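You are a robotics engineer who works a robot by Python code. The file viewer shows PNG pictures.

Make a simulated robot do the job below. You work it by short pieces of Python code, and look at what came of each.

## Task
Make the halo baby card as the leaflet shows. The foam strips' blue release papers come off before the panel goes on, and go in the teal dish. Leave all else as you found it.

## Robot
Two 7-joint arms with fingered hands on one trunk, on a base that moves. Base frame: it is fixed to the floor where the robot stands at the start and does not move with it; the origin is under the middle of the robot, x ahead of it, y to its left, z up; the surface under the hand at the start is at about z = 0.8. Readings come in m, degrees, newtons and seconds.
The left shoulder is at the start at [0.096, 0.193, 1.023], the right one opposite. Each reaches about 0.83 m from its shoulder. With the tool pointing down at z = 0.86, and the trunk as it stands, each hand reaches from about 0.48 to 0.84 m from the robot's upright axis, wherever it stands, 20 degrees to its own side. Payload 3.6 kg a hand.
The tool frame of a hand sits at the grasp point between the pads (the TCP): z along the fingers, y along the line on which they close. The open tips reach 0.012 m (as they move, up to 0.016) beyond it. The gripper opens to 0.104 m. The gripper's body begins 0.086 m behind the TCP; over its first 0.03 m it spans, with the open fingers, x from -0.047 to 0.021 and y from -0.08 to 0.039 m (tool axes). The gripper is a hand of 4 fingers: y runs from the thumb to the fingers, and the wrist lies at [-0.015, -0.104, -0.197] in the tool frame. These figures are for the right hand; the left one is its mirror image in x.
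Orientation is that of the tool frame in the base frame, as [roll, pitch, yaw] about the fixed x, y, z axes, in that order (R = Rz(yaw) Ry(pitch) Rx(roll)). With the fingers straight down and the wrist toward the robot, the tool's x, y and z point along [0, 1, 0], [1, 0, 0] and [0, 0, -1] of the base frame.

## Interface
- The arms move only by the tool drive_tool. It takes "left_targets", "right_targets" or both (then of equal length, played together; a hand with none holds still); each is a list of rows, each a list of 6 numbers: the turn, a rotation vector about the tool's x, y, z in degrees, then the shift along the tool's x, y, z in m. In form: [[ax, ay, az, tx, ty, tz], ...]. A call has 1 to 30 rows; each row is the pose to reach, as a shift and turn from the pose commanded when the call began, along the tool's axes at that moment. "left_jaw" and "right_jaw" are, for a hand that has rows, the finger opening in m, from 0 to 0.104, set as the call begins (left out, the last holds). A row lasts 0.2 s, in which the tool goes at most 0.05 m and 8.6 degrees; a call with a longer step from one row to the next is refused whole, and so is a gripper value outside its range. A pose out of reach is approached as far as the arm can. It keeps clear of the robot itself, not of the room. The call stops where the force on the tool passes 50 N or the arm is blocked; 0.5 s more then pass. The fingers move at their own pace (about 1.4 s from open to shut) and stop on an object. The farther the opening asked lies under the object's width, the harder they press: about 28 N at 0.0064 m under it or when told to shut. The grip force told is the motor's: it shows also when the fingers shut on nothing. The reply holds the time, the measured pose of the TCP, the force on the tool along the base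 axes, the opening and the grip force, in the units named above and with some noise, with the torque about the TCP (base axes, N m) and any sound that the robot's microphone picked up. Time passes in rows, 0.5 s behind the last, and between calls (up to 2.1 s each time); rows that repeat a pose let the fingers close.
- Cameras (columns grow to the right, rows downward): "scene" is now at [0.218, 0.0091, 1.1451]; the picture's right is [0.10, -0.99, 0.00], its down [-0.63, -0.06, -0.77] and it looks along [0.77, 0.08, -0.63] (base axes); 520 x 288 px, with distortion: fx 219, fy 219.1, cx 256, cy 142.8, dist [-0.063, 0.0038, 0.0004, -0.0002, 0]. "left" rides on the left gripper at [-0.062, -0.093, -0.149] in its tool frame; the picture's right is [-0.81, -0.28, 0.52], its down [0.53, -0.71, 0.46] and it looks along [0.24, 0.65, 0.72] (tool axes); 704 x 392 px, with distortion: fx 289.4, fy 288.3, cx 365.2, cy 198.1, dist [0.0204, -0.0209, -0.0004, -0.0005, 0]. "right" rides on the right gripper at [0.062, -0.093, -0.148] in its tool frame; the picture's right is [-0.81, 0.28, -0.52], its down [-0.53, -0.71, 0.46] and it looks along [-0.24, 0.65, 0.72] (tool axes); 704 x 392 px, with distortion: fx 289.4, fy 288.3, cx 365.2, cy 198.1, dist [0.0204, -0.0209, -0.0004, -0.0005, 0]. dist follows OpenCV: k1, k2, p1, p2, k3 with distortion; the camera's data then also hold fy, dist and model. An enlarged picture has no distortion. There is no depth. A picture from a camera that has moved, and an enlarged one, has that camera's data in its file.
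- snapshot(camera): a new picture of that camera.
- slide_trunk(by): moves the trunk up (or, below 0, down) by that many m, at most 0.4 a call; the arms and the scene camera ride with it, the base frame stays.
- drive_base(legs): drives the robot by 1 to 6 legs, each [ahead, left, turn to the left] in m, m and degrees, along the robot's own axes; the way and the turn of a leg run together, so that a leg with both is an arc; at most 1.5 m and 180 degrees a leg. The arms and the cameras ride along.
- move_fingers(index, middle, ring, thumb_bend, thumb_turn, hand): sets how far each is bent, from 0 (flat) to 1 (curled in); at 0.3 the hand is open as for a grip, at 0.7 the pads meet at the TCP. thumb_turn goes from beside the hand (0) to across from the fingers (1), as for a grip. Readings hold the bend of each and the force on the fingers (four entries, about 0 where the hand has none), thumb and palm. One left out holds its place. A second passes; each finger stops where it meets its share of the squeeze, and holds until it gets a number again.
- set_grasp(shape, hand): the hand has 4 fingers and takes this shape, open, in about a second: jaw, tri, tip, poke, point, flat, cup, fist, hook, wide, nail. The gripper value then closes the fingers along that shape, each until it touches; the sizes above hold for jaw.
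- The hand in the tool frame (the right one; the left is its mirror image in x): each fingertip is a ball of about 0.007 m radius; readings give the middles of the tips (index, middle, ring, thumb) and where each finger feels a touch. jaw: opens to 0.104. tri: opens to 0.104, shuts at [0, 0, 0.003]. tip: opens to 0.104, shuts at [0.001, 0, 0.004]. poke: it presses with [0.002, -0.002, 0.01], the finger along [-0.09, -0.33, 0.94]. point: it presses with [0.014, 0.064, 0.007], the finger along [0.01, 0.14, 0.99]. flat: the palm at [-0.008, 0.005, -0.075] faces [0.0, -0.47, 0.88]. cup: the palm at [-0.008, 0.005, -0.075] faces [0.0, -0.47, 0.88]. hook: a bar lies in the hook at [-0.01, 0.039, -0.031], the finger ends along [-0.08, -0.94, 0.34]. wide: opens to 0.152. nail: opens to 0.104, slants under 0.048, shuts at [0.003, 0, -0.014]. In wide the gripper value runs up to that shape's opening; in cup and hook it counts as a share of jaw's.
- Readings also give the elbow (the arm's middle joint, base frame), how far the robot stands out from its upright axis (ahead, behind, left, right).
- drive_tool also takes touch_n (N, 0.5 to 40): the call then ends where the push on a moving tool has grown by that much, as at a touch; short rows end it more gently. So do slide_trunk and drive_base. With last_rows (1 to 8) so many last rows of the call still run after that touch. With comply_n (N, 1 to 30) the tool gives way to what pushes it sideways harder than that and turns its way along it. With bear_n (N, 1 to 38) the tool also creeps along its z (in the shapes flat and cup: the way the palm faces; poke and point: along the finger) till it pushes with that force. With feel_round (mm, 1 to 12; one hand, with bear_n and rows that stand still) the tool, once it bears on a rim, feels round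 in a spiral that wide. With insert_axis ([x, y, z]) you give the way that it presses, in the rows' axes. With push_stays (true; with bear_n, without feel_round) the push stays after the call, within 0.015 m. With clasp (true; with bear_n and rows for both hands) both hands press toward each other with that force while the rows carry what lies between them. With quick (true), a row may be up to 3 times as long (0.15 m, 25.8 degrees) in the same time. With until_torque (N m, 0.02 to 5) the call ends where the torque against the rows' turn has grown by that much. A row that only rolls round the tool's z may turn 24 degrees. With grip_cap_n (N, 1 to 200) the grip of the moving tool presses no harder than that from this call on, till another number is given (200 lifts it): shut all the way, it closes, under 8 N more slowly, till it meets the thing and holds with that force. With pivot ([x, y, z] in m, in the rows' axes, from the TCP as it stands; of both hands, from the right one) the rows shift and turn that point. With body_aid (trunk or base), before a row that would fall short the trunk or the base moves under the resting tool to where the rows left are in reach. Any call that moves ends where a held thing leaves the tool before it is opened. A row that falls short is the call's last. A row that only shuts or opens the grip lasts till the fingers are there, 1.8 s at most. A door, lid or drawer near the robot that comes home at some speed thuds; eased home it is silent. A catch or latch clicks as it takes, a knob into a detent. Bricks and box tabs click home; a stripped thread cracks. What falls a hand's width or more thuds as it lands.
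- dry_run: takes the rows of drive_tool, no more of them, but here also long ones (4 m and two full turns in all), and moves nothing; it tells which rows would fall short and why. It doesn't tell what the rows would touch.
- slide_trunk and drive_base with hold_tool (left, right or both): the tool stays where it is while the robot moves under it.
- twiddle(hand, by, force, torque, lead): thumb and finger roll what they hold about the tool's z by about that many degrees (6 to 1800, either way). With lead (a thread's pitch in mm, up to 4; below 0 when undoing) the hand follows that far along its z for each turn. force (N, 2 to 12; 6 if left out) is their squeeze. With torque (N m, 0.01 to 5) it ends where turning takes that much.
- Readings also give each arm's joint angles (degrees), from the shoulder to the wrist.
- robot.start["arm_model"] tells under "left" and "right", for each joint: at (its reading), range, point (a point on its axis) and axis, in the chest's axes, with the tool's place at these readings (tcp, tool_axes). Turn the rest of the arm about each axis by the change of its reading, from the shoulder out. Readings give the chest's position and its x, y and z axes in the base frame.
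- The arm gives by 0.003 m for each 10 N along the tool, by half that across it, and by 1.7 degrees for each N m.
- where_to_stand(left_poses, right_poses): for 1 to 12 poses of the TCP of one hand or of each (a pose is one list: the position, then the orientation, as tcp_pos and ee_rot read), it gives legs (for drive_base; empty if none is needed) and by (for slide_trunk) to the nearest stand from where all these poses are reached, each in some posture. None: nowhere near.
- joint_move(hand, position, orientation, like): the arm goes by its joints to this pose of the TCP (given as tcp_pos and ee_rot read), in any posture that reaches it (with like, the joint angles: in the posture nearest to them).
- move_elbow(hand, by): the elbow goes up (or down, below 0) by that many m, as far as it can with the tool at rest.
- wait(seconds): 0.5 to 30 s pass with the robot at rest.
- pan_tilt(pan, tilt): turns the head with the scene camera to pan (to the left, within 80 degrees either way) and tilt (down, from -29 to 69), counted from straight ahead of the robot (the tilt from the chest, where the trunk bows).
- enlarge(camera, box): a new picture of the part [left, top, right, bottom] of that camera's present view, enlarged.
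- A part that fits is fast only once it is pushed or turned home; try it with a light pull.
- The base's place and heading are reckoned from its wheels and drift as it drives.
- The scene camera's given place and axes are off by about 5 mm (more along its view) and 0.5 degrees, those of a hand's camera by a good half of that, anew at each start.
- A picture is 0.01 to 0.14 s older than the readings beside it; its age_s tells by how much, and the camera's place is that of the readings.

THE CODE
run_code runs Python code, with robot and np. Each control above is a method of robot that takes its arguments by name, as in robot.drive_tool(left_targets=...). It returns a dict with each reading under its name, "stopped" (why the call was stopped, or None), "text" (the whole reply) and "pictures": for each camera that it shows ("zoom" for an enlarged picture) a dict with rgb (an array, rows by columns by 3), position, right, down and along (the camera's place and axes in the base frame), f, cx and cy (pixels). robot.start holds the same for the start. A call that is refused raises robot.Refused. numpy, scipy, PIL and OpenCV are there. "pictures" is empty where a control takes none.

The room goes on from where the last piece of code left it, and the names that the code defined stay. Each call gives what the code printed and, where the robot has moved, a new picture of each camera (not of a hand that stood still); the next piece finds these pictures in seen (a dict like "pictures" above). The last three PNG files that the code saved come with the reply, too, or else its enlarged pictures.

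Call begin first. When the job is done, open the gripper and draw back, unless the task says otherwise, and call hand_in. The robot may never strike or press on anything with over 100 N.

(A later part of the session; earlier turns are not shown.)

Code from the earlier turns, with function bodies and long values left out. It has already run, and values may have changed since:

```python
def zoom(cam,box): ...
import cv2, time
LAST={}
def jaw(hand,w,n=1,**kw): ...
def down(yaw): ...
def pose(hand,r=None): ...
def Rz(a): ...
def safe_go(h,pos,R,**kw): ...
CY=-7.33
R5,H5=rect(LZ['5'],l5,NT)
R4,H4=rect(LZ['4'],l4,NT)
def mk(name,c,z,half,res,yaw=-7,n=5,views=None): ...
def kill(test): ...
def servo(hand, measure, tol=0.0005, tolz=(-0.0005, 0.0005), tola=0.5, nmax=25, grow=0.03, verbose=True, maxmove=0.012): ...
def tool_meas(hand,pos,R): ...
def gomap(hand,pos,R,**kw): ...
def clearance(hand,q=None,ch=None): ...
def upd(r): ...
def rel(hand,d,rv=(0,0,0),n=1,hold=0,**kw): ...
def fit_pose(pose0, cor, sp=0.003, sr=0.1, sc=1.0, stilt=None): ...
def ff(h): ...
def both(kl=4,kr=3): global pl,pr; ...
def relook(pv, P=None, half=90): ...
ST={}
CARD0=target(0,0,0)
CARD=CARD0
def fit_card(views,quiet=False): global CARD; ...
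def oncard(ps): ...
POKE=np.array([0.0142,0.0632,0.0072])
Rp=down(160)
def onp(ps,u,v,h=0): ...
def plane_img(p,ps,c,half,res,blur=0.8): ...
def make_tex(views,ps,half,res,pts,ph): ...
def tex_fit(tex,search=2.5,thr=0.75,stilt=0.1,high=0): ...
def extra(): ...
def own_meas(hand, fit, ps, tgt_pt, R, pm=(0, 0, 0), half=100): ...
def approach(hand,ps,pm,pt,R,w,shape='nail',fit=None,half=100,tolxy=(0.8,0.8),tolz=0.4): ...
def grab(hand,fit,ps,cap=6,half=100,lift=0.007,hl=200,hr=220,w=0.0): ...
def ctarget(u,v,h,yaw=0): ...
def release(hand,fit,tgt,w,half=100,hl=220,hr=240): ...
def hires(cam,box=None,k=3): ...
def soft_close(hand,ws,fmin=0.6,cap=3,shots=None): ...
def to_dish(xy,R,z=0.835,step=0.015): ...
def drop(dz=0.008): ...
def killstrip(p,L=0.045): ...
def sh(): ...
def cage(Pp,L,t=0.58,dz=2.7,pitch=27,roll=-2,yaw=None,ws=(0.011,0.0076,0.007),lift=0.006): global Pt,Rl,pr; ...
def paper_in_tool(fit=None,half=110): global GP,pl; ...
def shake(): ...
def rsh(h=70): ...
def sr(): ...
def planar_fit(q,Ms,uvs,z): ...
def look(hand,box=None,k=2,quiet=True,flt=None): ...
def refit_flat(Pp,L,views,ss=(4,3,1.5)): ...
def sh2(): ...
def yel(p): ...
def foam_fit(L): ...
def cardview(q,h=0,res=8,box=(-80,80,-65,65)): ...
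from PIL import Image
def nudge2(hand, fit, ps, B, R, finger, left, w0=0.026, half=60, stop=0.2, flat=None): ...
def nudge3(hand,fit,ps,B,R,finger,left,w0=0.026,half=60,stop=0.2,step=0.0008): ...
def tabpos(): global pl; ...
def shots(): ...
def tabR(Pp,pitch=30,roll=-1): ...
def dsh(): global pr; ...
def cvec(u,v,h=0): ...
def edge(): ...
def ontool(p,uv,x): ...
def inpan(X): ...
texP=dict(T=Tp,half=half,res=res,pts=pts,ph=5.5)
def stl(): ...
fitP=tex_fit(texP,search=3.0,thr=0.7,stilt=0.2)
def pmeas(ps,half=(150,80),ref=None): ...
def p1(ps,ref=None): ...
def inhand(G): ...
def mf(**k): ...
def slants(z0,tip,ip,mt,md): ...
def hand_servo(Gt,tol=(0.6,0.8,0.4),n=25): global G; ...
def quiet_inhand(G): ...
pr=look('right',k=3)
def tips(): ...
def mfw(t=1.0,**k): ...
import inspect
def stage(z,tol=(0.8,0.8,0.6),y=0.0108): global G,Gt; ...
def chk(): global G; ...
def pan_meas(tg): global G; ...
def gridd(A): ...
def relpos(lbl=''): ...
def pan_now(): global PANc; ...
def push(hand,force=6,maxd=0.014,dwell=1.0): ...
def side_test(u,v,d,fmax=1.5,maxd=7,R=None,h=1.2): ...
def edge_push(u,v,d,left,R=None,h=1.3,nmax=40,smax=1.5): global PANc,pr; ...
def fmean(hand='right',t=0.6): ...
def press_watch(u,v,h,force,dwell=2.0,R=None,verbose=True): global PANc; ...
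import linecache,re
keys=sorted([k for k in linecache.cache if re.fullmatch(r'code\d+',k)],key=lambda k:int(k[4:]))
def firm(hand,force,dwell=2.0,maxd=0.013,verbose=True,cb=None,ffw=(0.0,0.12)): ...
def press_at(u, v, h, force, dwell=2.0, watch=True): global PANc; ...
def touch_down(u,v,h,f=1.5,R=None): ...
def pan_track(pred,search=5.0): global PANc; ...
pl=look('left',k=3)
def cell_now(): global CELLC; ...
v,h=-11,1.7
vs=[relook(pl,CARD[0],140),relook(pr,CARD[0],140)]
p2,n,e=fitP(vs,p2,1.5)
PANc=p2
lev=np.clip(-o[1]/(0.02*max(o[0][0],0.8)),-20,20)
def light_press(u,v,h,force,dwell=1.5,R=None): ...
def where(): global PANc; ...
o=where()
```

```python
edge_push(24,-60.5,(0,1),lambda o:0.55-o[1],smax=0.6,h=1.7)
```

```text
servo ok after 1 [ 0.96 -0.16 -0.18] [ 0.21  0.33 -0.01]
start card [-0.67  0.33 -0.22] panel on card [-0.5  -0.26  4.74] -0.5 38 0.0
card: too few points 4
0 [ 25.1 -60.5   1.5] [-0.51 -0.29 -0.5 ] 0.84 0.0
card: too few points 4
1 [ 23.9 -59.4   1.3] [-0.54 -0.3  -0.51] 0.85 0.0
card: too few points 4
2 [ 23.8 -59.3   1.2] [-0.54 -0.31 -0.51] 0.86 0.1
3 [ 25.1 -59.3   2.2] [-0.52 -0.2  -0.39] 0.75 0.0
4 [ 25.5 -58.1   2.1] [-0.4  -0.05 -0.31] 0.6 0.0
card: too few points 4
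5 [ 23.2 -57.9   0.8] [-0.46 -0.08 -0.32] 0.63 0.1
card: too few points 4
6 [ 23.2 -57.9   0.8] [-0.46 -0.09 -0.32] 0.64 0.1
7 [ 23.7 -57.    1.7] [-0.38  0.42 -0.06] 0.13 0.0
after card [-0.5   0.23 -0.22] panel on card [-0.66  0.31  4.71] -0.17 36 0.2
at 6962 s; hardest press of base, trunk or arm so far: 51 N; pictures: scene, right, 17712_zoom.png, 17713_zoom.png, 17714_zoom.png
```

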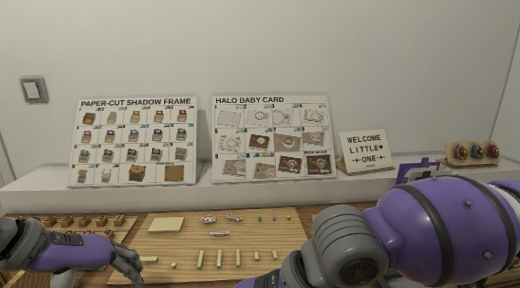

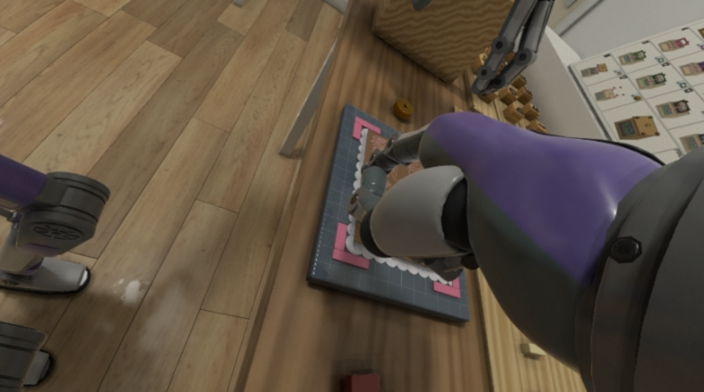

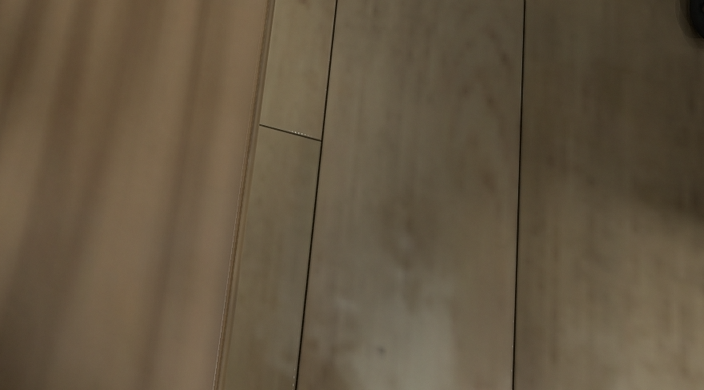

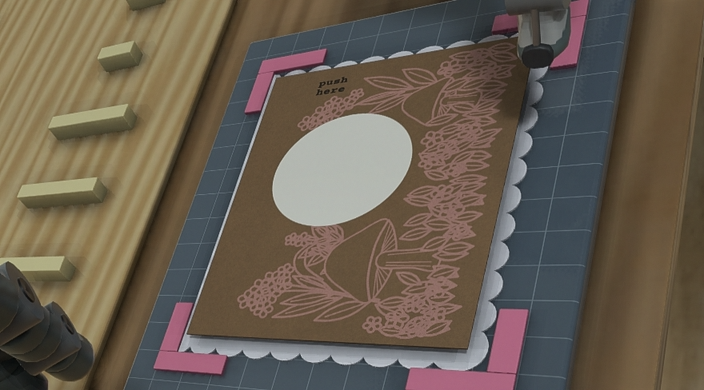

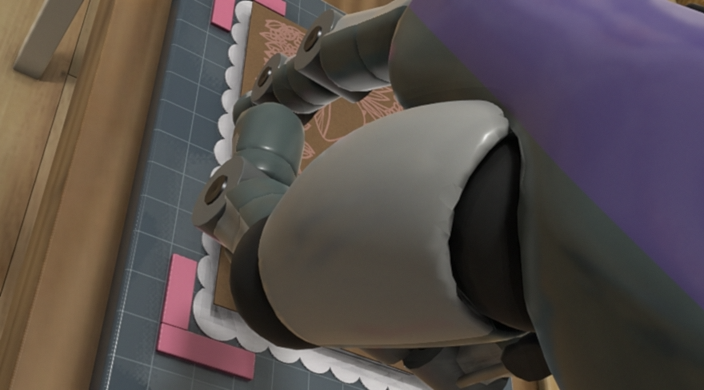

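```python
def tap(u,v,h,force,dwell=0.6,hover=0.005,R=None):
    R=Rp if R is None else R
    tp=onp(CARD,u,v,h)+[0,0,hover]-R@(POKE+[0.0005,0.002,0])
    gomap('right',tp,R,step=0.012);z0=pose('right')[0][2]
    D=hover+0.002+force*0.0009
    rel('right',[0,-0.08*D,-D],n=int(D/0.0009),touch_n=force-1.0);x=extra()
    f=fmean('right',dwell);x+=extra()
    if f[2]<0.8*force:
        d=min(0.004,(force-f[2])*0.0007);rel('right',[0,-0.12*d,-d],n=3);f=fmean('right',dwell);x+=extra()
    d=f[2]*0.0008
    rel('right',[0,0.12*d,d+0.001],n=4);x+=extra();rel('right',[0,0,0.006],n=2)
    print((u,v),f.round(1),[s for s in x if not s.startswith('stopped')],end='; ');return f
rel('right',[0,0,0.01],n=2)
gomap('right',onp(CARD,53,-39,25)-Rp@POKE,Rp)
for u in (53,38,23,9,-8,-23,-38,-51): tap(u,-39,4.8,9)
for v in (-22,-8,8,22): tap(-52,v,4.8,9)
for u in (-52,-38,40,54): tap(u,39,4.8,9)
rel('right',[0,0,0.03],n=3);o=where()
```

```text
right t=6965.2 pos=[0.3279, -0.0918, 0.8447] rot=[-179.8, 0.2, 160.0] F=[0.3, -0.5, -0.6] w=0.0 gf=0.0 ff=[0.1, 0.0, 0.0, 0.1, 0.0, 0.1]
   err [ 0.0013 -0.0024  0.0016]
(53, -39) [ 0.1 -1.4  8.6] []; (38, -39) [ 0.1 -0.8  8.4] []; (23, -39) [-0.2 -2.4  9.7] []; (9, -39) [-0.1 -0.3  6.7] []; right t=7006.1 pos=[0.3364, -0.0325, 0.8265] rot=[-179.9, 0.2, 160.1] F=[0.2, -0.9, -0.7] w=0.0961 gf=0.1 ff=[0.0, 0.0, 0.1, 0.0, 0.0, 0.1]
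   err [ 0.0023 -0.0016 -0.0015]
(-8, -39) [-0.4 -1.4  8.6] []; (-23, -39) [-0.8 -1.8  8.7] []; (-38, -39) [ 0.1 -1.8  7.6] []; (-51, -39) [-0.5 -1.1  8.5] []; (-52, -22) [-0.6 -0.9  9.3] []; (-52, -8) [-0.4 -0.7  8. ] []; (-52, 8) [-0.9 -0.8  7.1] []; (-52, 22) [-0.8 -0.8  6.2] []; (-52, 39) [-0.2 -1.2  6.2] []; right t=7097.8 pos=[0.4135, -0.0087, 0.8266] rot=[180.0, -0.3, 159.9] F=[-0.9, 0.1, 0.3] w=0.0962 gf=0.1 ff=[0.0, 0.1, 0.0, 0.0, 0.0, 0.0]
   err [-0.0018  0.0024 -0.0015]
(-38, 39) [-0.4  0.1  5.2] []; right t=7109.1 pos=[0.4065, -0.0884, 0.8308] rot=[-179.8, 0.2, 160.0] F=[0.0, 0.6, -0.1] w=0.0002 gf=0.0 ff=[0.1, 0.1, 0.0, 0.0, 0.1, 0.1]
   err [0.0011 0.     0.0029]
(40, 39) [-0.3 -1.1  7.3] []; (54, 39) [-0.7 -1.8  8.2] []; card [ 0.21 -0.11 -0.12] panel [-1.6  -0.47  4.83] -0.22 70
at 7158 s; hardest press of base, trunk or arm so far: 51 N; pictures: scene, right, 17864_zoom.png, 17865_zoom.png, 17866_zoom.png
```

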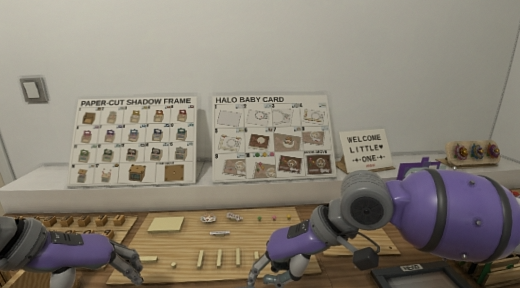

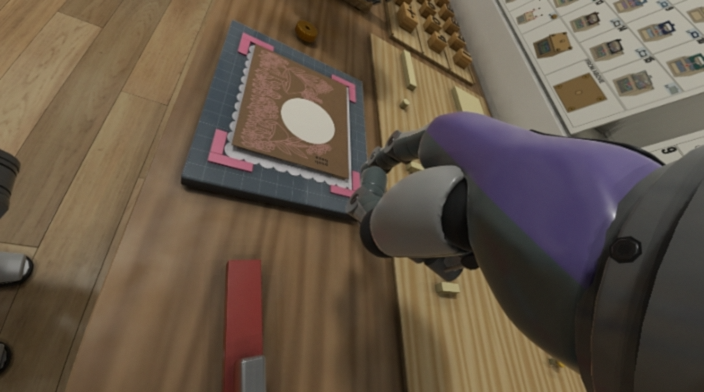

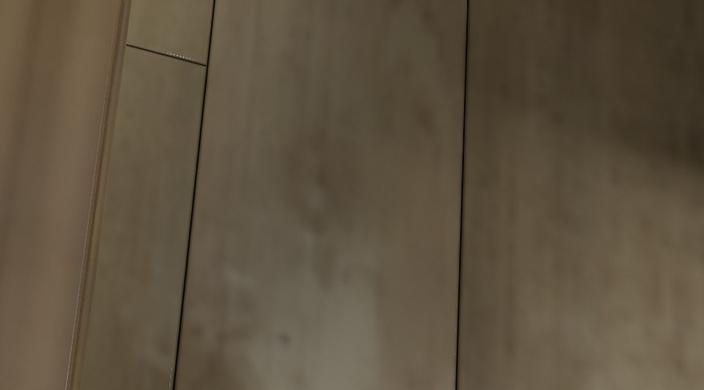

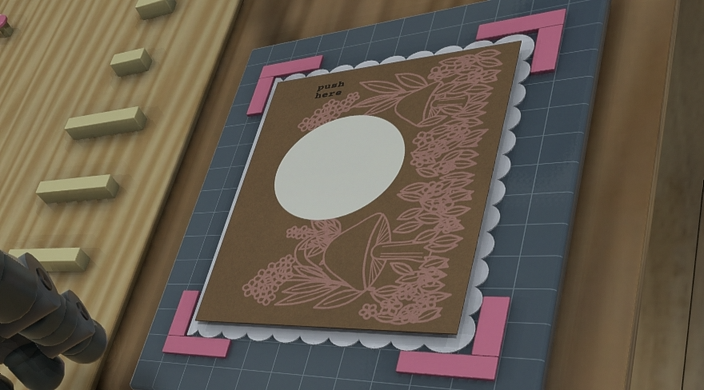

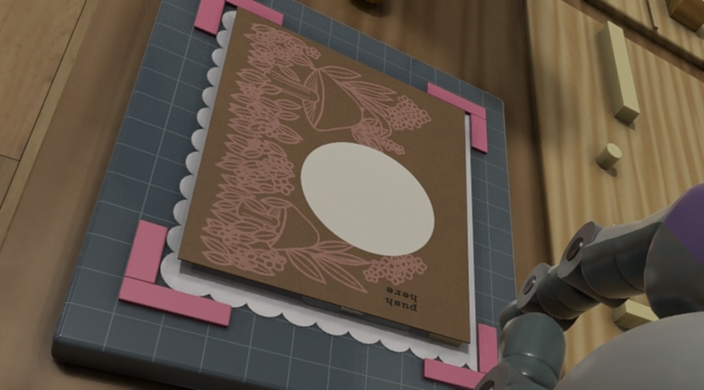

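```python
edge_push(-75,-4,(1,0),lambda o:0.6-o[0],smax=0.7,h=1.7)
```

```text
right t=7161.4 pos=[0.3796, 0.0294, 0.8508] rot=[-179.9, -0.3, 159.9] F=[0.3, -0.1, 0.8] w=0.0959 gf=0.0 ff=[0.0, 0.1, 0.0, 0.1, 0.0, 0.0]
   err [ 0.0025 -0.0031  0.0007]
servo ok after 1 [ 0.22  0.01 -0.4 ] [-0.13 -0.17 -0.16]
card: too few points 4
start card [ 0.21 -0.11 -0.12] panel on card [-1.62 -0.39  4.73] -0.18 35 0.0
0 [-74.3  -3.5   0.4] [-1.49 -0.33 -0.15] 2.09 0.0
card: too few points 4
1 [-73.3  -3.5   1.4] [-1.47 -0.32 -0.15] 2.07 0.1
card: too few points 4
2 [-73.3  -3.5   1.4] [-1.47 -0.33 -0.15] 2.07 0.0
card: too few points 4
3 [-72.3  -3.6   2.4] [-1.46 -0.32 -0.15] 2.06 0.1
card: too few points 4
4 [-72.4  -3.6   1.3] [-1.43 -0.3  -0.15] 2.03 0.1
card: too few points 4
5 [-72.4  -3.6   1.3] [-1.43 -0.31 -0.16] 2.03 0.1
6 [-71.5  -4.9   1.6] [-1.1  -0.38  0.03] 1.7 0.0
7 [-71.3  -4.7   1.3] [-0.92 -0.21  0.02] 1.52 0.0
8 [-70.3  -3.8   1.3] [ 0.05 -0.   -0.34] 0.55 0.1
9 [-70.4  -3.8   2.2] [ 0.01 -0.08 -0.41] 0.59 0.0
10 [-69.4  -3.8   2.2] [ 0.36 -0.05 -0.38] 0.24 0.0
after card [-0.01 -0.52  0.15] panel on card [0.51 0.21 4.42] -0.31 43 0.0
at 7292 s; hardest press of base, trunk or arm so far: 51 N; pictures: scene, right, 18063_zoom.png, 18064_zoom.png, 18065_zoom.png
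```

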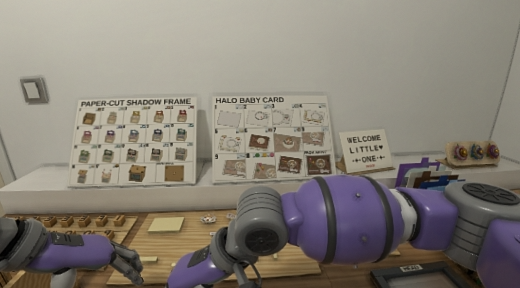

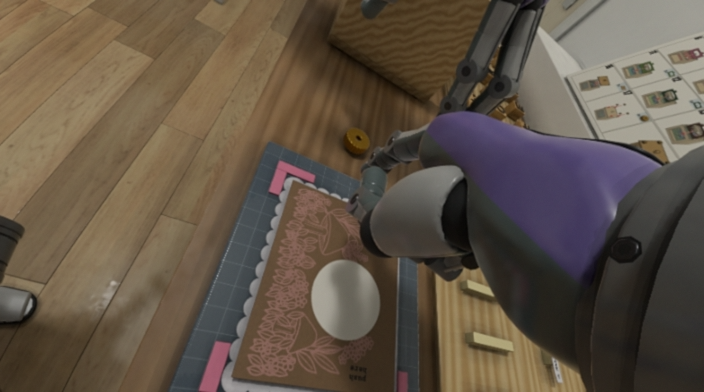

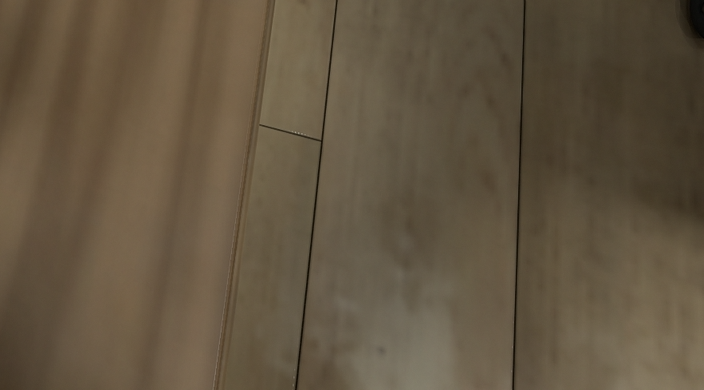

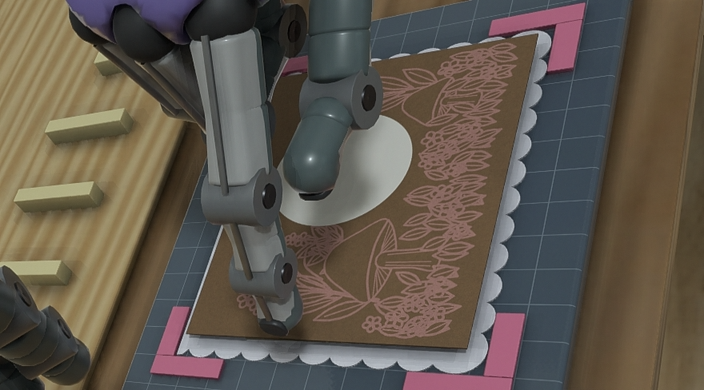

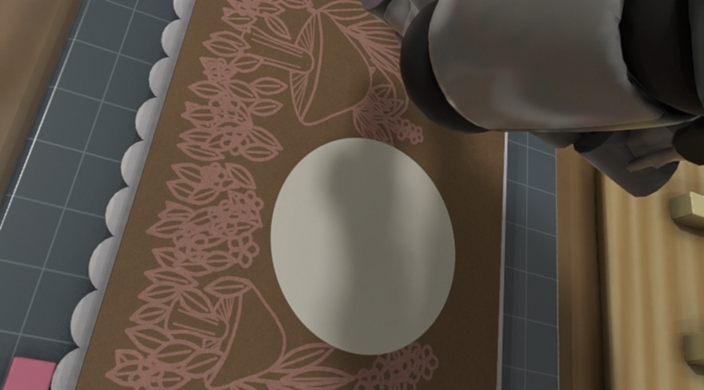

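```python
import datetime
print(R4.shape,R5.shape)
def gridc(A,res=8):
    A=np.asarray(A)[:,:,:3].astype('uint8').copy();B=A.copy()
    for u in range(-80,81,10): cv2.line(B,(int((u+80)*res),0),(int((u+80)*res),A.shape[0]),(0,0,255),1)
    for v in range(-60,66,10): cv2.line(B,(0,int((65-v)*res)),(A.shape[1],int((65-v)*res)),(0,0,255),1)
    return (A*0.6+B*0.4).astype('uint8')
Image.fromarray(gridc(R4)).save('a0.png');Image.fromarray(gridc(R5)).save('a1.png')
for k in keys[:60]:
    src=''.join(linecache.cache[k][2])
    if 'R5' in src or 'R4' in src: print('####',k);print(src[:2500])
```

```text
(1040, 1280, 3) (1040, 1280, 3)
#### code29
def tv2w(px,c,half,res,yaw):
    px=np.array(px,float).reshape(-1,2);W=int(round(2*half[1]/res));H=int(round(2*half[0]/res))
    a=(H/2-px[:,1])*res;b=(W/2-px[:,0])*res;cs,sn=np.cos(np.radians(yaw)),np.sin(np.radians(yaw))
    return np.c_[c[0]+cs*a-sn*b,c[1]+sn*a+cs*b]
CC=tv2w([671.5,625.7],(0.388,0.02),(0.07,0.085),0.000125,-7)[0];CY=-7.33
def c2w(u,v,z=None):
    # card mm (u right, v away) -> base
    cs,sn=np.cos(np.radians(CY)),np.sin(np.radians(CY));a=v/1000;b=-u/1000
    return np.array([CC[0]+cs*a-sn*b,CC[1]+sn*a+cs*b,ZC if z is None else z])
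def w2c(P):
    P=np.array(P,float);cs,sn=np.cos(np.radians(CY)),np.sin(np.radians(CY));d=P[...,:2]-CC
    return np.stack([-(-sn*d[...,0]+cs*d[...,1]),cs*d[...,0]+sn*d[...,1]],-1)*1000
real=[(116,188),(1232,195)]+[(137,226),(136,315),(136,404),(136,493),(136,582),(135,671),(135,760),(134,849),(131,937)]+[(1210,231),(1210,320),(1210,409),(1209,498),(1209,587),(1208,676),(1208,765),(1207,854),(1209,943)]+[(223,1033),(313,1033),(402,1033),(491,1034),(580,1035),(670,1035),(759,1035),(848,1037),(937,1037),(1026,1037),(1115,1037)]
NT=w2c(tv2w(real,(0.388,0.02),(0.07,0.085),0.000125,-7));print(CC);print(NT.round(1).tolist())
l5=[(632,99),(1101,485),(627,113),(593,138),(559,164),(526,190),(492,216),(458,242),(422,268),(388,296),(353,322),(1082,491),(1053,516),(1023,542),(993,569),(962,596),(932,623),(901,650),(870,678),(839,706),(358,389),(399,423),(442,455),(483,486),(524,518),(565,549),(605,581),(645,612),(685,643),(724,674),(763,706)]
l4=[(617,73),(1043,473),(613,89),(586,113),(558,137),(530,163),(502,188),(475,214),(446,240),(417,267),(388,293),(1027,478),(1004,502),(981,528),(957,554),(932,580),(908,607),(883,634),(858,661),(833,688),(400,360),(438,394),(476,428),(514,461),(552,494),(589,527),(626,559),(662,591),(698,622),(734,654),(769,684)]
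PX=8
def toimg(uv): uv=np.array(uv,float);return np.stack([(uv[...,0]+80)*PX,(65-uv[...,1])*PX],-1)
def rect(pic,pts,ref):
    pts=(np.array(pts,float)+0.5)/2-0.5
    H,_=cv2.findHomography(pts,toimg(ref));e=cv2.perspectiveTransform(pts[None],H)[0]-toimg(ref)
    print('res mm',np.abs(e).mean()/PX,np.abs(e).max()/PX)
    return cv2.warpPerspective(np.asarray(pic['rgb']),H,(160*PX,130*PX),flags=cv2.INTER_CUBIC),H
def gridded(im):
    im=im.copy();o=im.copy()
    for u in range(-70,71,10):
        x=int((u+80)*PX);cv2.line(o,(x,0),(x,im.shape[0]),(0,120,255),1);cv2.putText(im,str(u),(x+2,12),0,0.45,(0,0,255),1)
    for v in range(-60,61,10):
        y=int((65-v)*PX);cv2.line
at 7292 s; hardest press of base, trunk or arm so far: 51 N; pictures: a0.png, a1.png
```

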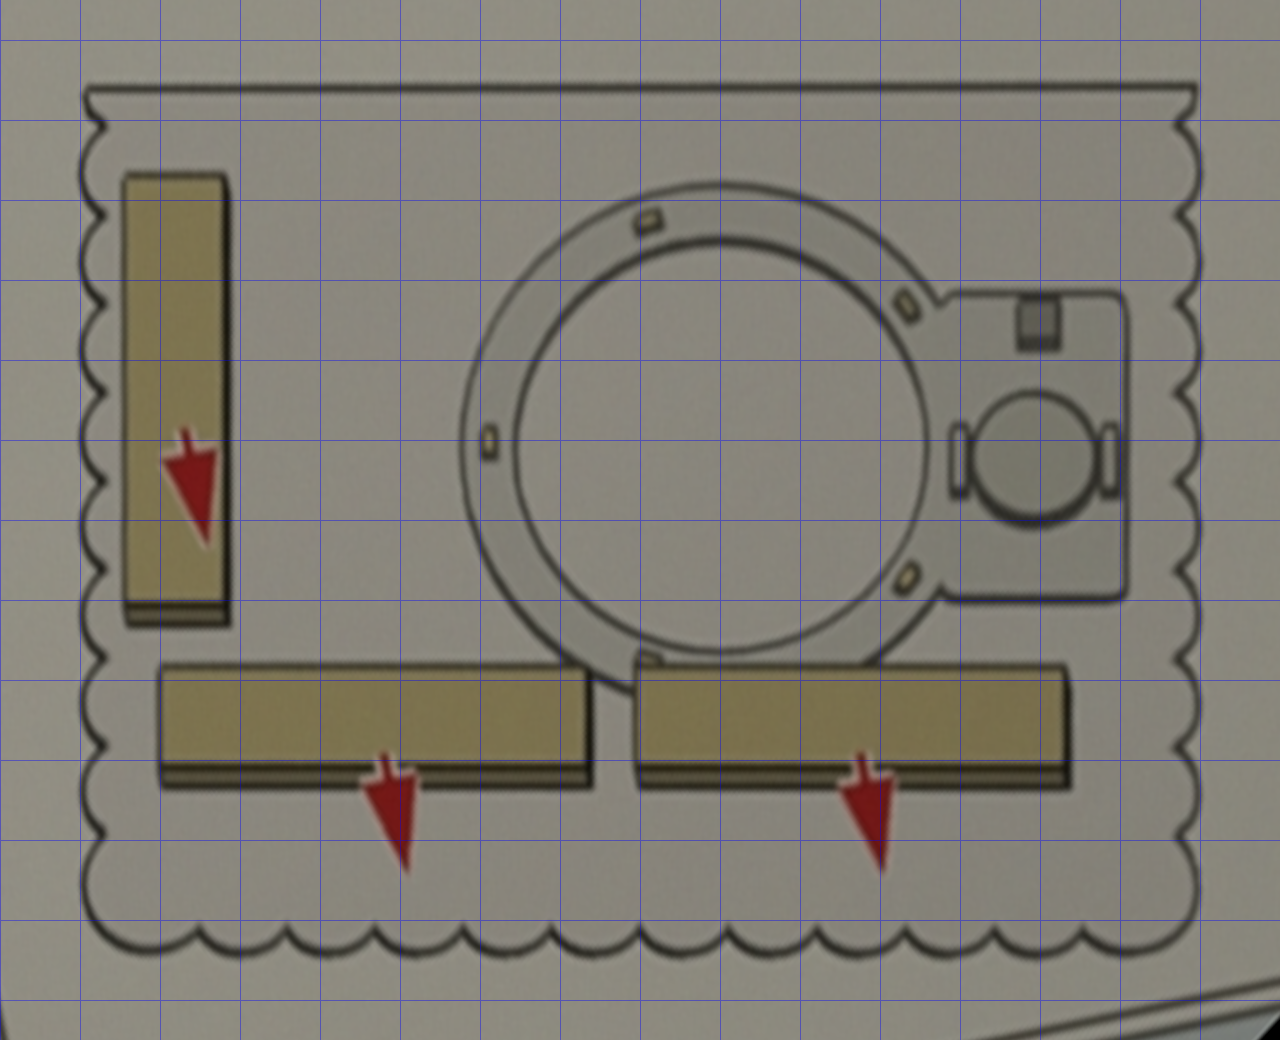

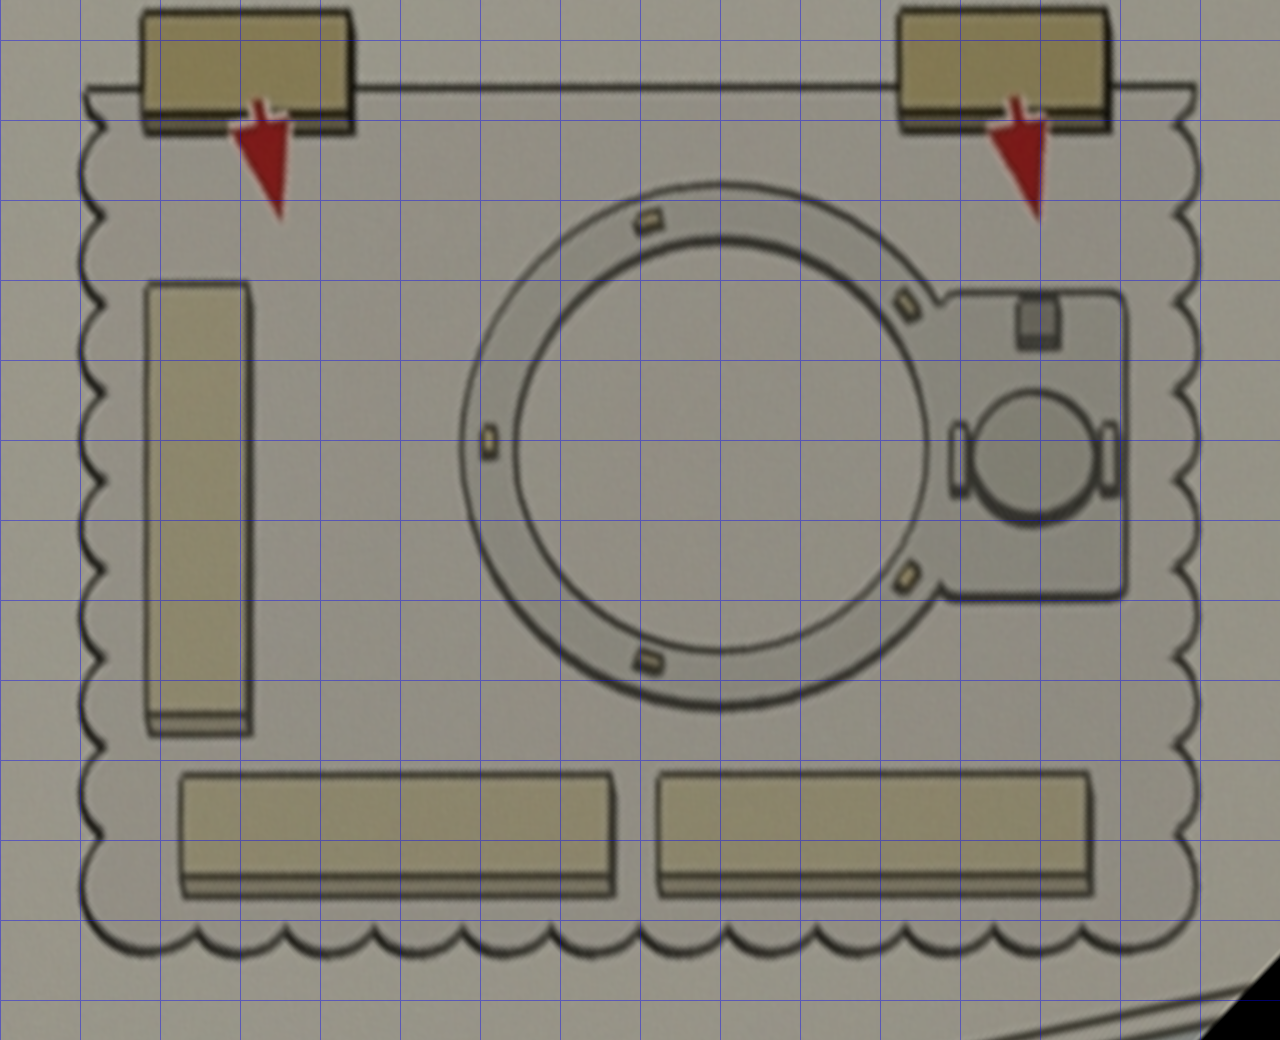

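```python
import time
def now_(): print('UTC',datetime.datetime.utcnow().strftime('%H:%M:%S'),'sim',LAST['clock'])
now_()
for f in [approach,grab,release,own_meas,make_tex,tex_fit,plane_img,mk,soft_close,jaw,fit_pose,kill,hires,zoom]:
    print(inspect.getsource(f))
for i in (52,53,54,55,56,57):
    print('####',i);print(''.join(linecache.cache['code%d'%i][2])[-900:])
```

```text
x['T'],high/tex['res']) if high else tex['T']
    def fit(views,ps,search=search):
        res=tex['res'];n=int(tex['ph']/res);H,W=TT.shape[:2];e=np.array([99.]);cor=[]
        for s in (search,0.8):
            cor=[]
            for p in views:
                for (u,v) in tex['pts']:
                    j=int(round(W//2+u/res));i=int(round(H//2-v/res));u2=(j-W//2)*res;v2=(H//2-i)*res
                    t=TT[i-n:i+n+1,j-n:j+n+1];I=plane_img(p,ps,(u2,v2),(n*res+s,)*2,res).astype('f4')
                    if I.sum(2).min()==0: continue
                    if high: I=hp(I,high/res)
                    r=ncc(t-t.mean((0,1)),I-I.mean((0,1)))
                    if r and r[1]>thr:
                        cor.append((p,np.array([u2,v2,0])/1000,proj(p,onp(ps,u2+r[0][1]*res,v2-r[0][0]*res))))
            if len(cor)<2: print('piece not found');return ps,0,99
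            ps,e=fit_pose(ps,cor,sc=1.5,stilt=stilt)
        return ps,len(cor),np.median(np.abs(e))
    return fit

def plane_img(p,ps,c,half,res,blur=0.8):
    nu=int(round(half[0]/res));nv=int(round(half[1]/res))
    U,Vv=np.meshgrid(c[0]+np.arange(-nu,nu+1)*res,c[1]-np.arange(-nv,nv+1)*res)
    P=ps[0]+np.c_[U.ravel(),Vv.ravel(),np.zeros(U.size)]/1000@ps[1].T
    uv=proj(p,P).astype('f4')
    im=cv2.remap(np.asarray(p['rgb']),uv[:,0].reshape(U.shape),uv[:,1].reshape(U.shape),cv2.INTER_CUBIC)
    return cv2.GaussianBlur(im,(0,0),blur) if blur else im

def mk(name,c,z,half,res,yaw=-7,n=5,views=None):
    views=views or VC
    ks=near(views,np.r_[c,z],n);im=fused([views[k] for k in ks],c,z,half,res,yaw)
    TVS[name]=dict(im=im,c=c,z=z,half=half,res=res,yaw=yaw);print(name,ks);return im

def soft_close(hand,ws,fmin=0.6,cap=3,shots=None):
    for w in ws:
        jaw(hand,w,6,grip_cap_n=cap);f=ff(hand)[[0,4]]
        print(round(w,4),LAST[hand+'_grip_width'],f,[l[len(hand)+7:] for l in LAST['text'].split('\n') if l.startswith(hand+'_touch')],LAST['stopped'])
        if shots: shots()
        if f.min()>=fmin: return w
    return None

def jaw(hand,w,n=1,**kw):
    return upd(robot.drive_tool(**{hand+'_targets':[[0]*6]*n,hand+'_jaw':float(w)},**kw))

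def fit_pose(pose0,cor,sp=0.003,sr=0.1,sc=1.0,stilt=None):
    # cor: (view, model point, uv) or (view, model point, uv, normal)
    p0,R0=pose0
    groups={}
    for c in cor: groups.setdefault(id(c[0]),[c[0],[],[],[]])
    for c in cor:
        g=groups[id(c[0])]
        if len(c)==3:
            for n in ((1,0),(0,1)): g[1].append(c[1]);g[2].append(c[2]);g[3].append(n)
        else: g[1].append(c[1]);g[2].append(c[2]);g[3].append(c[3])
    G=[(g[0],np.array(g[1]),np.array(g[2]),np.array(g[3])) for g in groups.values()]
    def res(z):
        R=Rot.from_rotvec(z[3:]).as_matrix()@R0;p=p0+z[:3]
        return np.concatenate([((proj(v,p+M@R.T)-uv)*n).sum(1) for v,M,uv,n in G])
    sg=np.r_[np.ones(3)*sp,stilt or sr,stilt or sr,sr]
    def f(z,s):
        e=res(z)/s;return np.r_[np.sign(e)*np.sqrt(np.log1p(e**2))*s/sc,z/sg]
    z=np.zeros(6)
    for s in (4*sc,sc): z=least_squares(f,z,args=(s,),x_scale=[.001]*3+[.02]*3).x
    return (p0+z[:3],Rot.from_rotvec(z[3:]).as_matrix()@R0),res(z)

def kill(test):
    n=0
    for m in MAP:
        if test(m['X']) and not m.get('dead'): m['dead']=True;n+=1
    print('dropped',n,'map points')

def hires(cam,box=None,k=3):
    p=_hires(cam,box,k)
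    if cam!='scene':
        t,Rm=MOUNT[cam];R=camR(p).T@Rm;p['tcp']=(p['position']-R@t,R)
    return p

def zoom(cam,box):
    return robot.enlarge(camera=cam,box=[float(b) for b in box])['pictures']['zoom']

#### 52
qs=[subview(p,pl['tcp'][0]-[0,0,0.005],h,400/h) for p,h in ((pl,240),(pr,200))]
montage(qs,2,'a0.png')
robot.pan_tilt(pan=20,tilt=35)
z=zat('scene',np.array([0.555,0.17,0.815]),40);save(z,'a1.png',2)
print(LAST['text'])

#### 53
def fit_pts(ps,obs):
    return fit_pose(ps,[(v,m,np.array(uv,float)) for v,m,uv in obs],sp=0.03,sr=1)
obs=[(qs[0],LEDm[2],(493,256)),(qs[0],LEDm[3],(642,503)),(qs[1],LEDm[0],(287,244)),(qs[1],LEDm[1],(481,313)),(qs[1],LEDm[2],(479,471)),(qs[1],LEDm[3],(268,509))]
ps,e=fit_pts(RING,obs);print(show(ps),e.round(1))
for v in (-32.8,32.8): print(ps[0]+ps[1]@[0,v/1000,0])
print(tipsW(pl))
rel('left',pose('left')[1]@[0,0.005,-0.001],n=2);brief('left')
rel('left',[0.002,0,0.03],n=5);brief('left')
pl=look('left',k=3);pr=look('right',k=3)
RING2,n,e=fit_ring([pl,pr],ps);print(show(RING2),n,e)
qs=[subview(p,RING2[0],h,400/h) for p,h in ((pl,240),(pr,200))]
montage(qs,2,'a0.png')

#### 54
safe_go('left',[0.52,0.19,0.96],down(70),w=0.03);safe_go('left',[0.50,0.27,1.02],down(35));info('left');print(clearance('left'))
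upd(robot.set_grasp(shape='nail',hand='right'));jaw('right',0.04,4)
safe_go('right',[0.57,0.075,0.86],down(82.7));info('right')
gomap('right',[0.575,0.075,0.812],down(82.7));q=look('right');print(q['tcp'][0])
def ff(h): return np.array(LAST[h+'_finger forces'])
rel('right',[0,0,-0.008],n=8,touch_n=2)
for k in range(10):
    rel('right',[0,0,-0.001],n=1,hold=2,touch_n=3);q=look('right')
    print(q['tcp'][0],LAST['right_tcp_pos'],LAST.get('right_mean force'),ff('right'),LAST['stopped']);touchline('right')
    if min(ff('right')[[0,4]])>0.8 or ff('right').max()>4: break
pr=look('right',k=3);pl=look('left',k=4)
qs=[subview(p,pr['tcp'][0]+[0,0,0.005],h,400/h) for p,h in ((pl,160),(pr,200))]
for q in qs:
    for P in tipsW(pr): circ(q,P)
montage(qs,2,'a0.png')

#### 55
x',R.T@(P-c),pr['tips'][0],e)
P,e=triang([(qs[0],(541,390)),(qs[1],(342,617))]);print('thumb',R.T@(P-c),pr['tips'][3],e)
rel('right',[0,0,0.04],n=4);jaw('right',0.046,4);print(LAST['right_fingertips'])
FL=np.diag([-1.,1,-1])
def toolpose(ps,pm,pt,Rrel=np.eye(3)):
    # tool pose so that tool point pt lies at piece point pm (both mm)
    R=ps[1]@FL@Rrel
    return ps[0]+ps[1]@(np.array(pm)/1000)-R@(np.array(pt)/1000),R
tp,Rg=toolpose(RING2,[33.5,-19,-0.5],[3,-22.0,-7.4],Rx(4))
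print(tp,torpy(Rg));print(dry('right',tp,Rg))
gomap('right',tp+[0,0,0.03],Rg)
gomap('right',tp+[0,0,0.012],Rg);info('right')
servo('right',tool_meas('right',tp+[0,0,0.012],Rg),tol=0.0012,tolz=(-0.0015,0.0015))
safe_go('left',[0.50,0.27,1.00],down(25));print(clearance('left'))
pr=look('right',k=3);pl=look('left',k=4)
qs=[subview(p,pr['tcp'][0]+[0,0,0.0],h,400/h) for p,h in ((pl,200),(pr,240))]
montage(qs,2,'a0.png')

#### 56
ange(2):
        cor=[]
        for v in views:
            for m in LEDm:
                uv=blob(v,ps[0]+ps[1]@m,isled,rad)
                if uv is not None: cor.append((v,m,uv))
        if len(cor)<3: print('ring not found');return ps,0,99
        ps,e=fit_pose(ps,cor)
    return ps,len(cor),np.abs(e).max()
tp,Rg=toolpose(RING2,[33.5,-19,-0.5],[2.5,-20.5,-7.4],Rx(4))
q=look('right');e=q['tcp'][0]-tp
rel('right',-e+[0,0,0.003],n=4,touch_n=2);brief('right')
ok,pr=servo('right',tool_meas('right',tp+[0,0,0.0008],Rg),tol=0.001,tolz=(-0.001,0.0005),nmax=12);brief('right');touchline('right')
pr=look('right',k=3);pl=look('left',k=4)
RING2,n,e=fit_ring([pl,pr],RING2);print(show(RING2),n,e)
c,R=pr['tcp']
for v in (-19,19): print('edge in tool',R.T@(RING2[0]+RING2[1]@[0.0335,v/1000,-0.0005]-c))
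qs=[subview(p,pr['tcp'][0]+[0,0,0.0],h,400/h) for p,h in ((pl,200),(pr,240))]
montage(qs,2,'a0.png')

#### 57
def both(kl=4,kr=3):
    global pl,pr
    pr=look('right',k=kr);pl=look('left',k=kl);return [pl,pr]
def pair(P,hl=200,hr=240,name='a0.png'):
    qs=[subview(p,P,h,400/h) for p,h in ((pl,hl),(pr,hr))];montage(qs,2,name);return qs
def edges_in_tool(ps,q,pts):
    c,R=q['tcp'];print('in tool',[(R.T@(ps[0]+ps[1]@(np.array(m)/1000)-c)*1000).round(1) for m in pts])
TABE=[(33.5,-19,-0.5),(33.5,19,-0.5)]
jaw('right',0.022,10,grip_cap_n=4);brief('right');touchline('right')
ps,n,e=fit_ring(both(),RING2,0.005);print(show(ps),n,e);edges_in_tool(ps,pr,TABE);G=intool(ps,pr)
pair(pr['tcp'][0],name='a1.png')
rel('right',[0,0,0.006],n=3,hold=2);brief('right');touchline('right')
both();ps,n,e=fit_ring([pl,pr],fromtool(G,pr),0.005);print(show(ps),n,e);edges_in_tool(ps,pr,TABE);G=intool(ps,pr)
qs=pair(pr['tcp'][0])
at 7292 s; hardest press of base, trunk or arm so far: 51 N; pictures: none, as the robot has not moved
```

```python
now_()
rel('right',[0,0,0.02],n=2)
safe_go('right',[0.45,-0.09,0.88],down(120))
upd(robot.set_grasp(shape='nail',hand='right'));jaw('right',0.046,3,grip_cap_n=5)
safe_go('left',[0.46,0.15,0.94],down(42));safe_go('left',[0.61,0.115,0.90],down(48));print(clearance('left'))
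safe_go('right',[0.635,-0.06,0.865],down(82.7))
both(4,4)
PP=(np.array([0.655,-0.035,0.8148]),Rz(CY-90))
Image.fromarray(plane_img(pr,PP,(0,0),(80,65),0.125,blur=0)).save('a0.png');Image.fromarray(plane_img(pl,PP,(0,0),(80,65),0.125,blur=0)).save('a1.png');now_()
```

```text
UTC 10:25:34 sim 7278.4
0.09432006306056095
right t=7306.1 pos=[0.6367, -0.0572, 0.8625] rot=[-179.7, -0.1, 83.0] F=[0.5, -0.4, 0.7] w=0.0456 gf=0.0 ff=[0.1, 0.0, 0.0, 0.1, 0.1, 0.1]
   err [ 0.0017  0.0028 -0.0025]
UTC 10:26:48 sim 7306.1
at 7331 s; hardest press of base, trunk or arm so far: 51 N; pictures: scene, right, left, a0.png, a1.png
```

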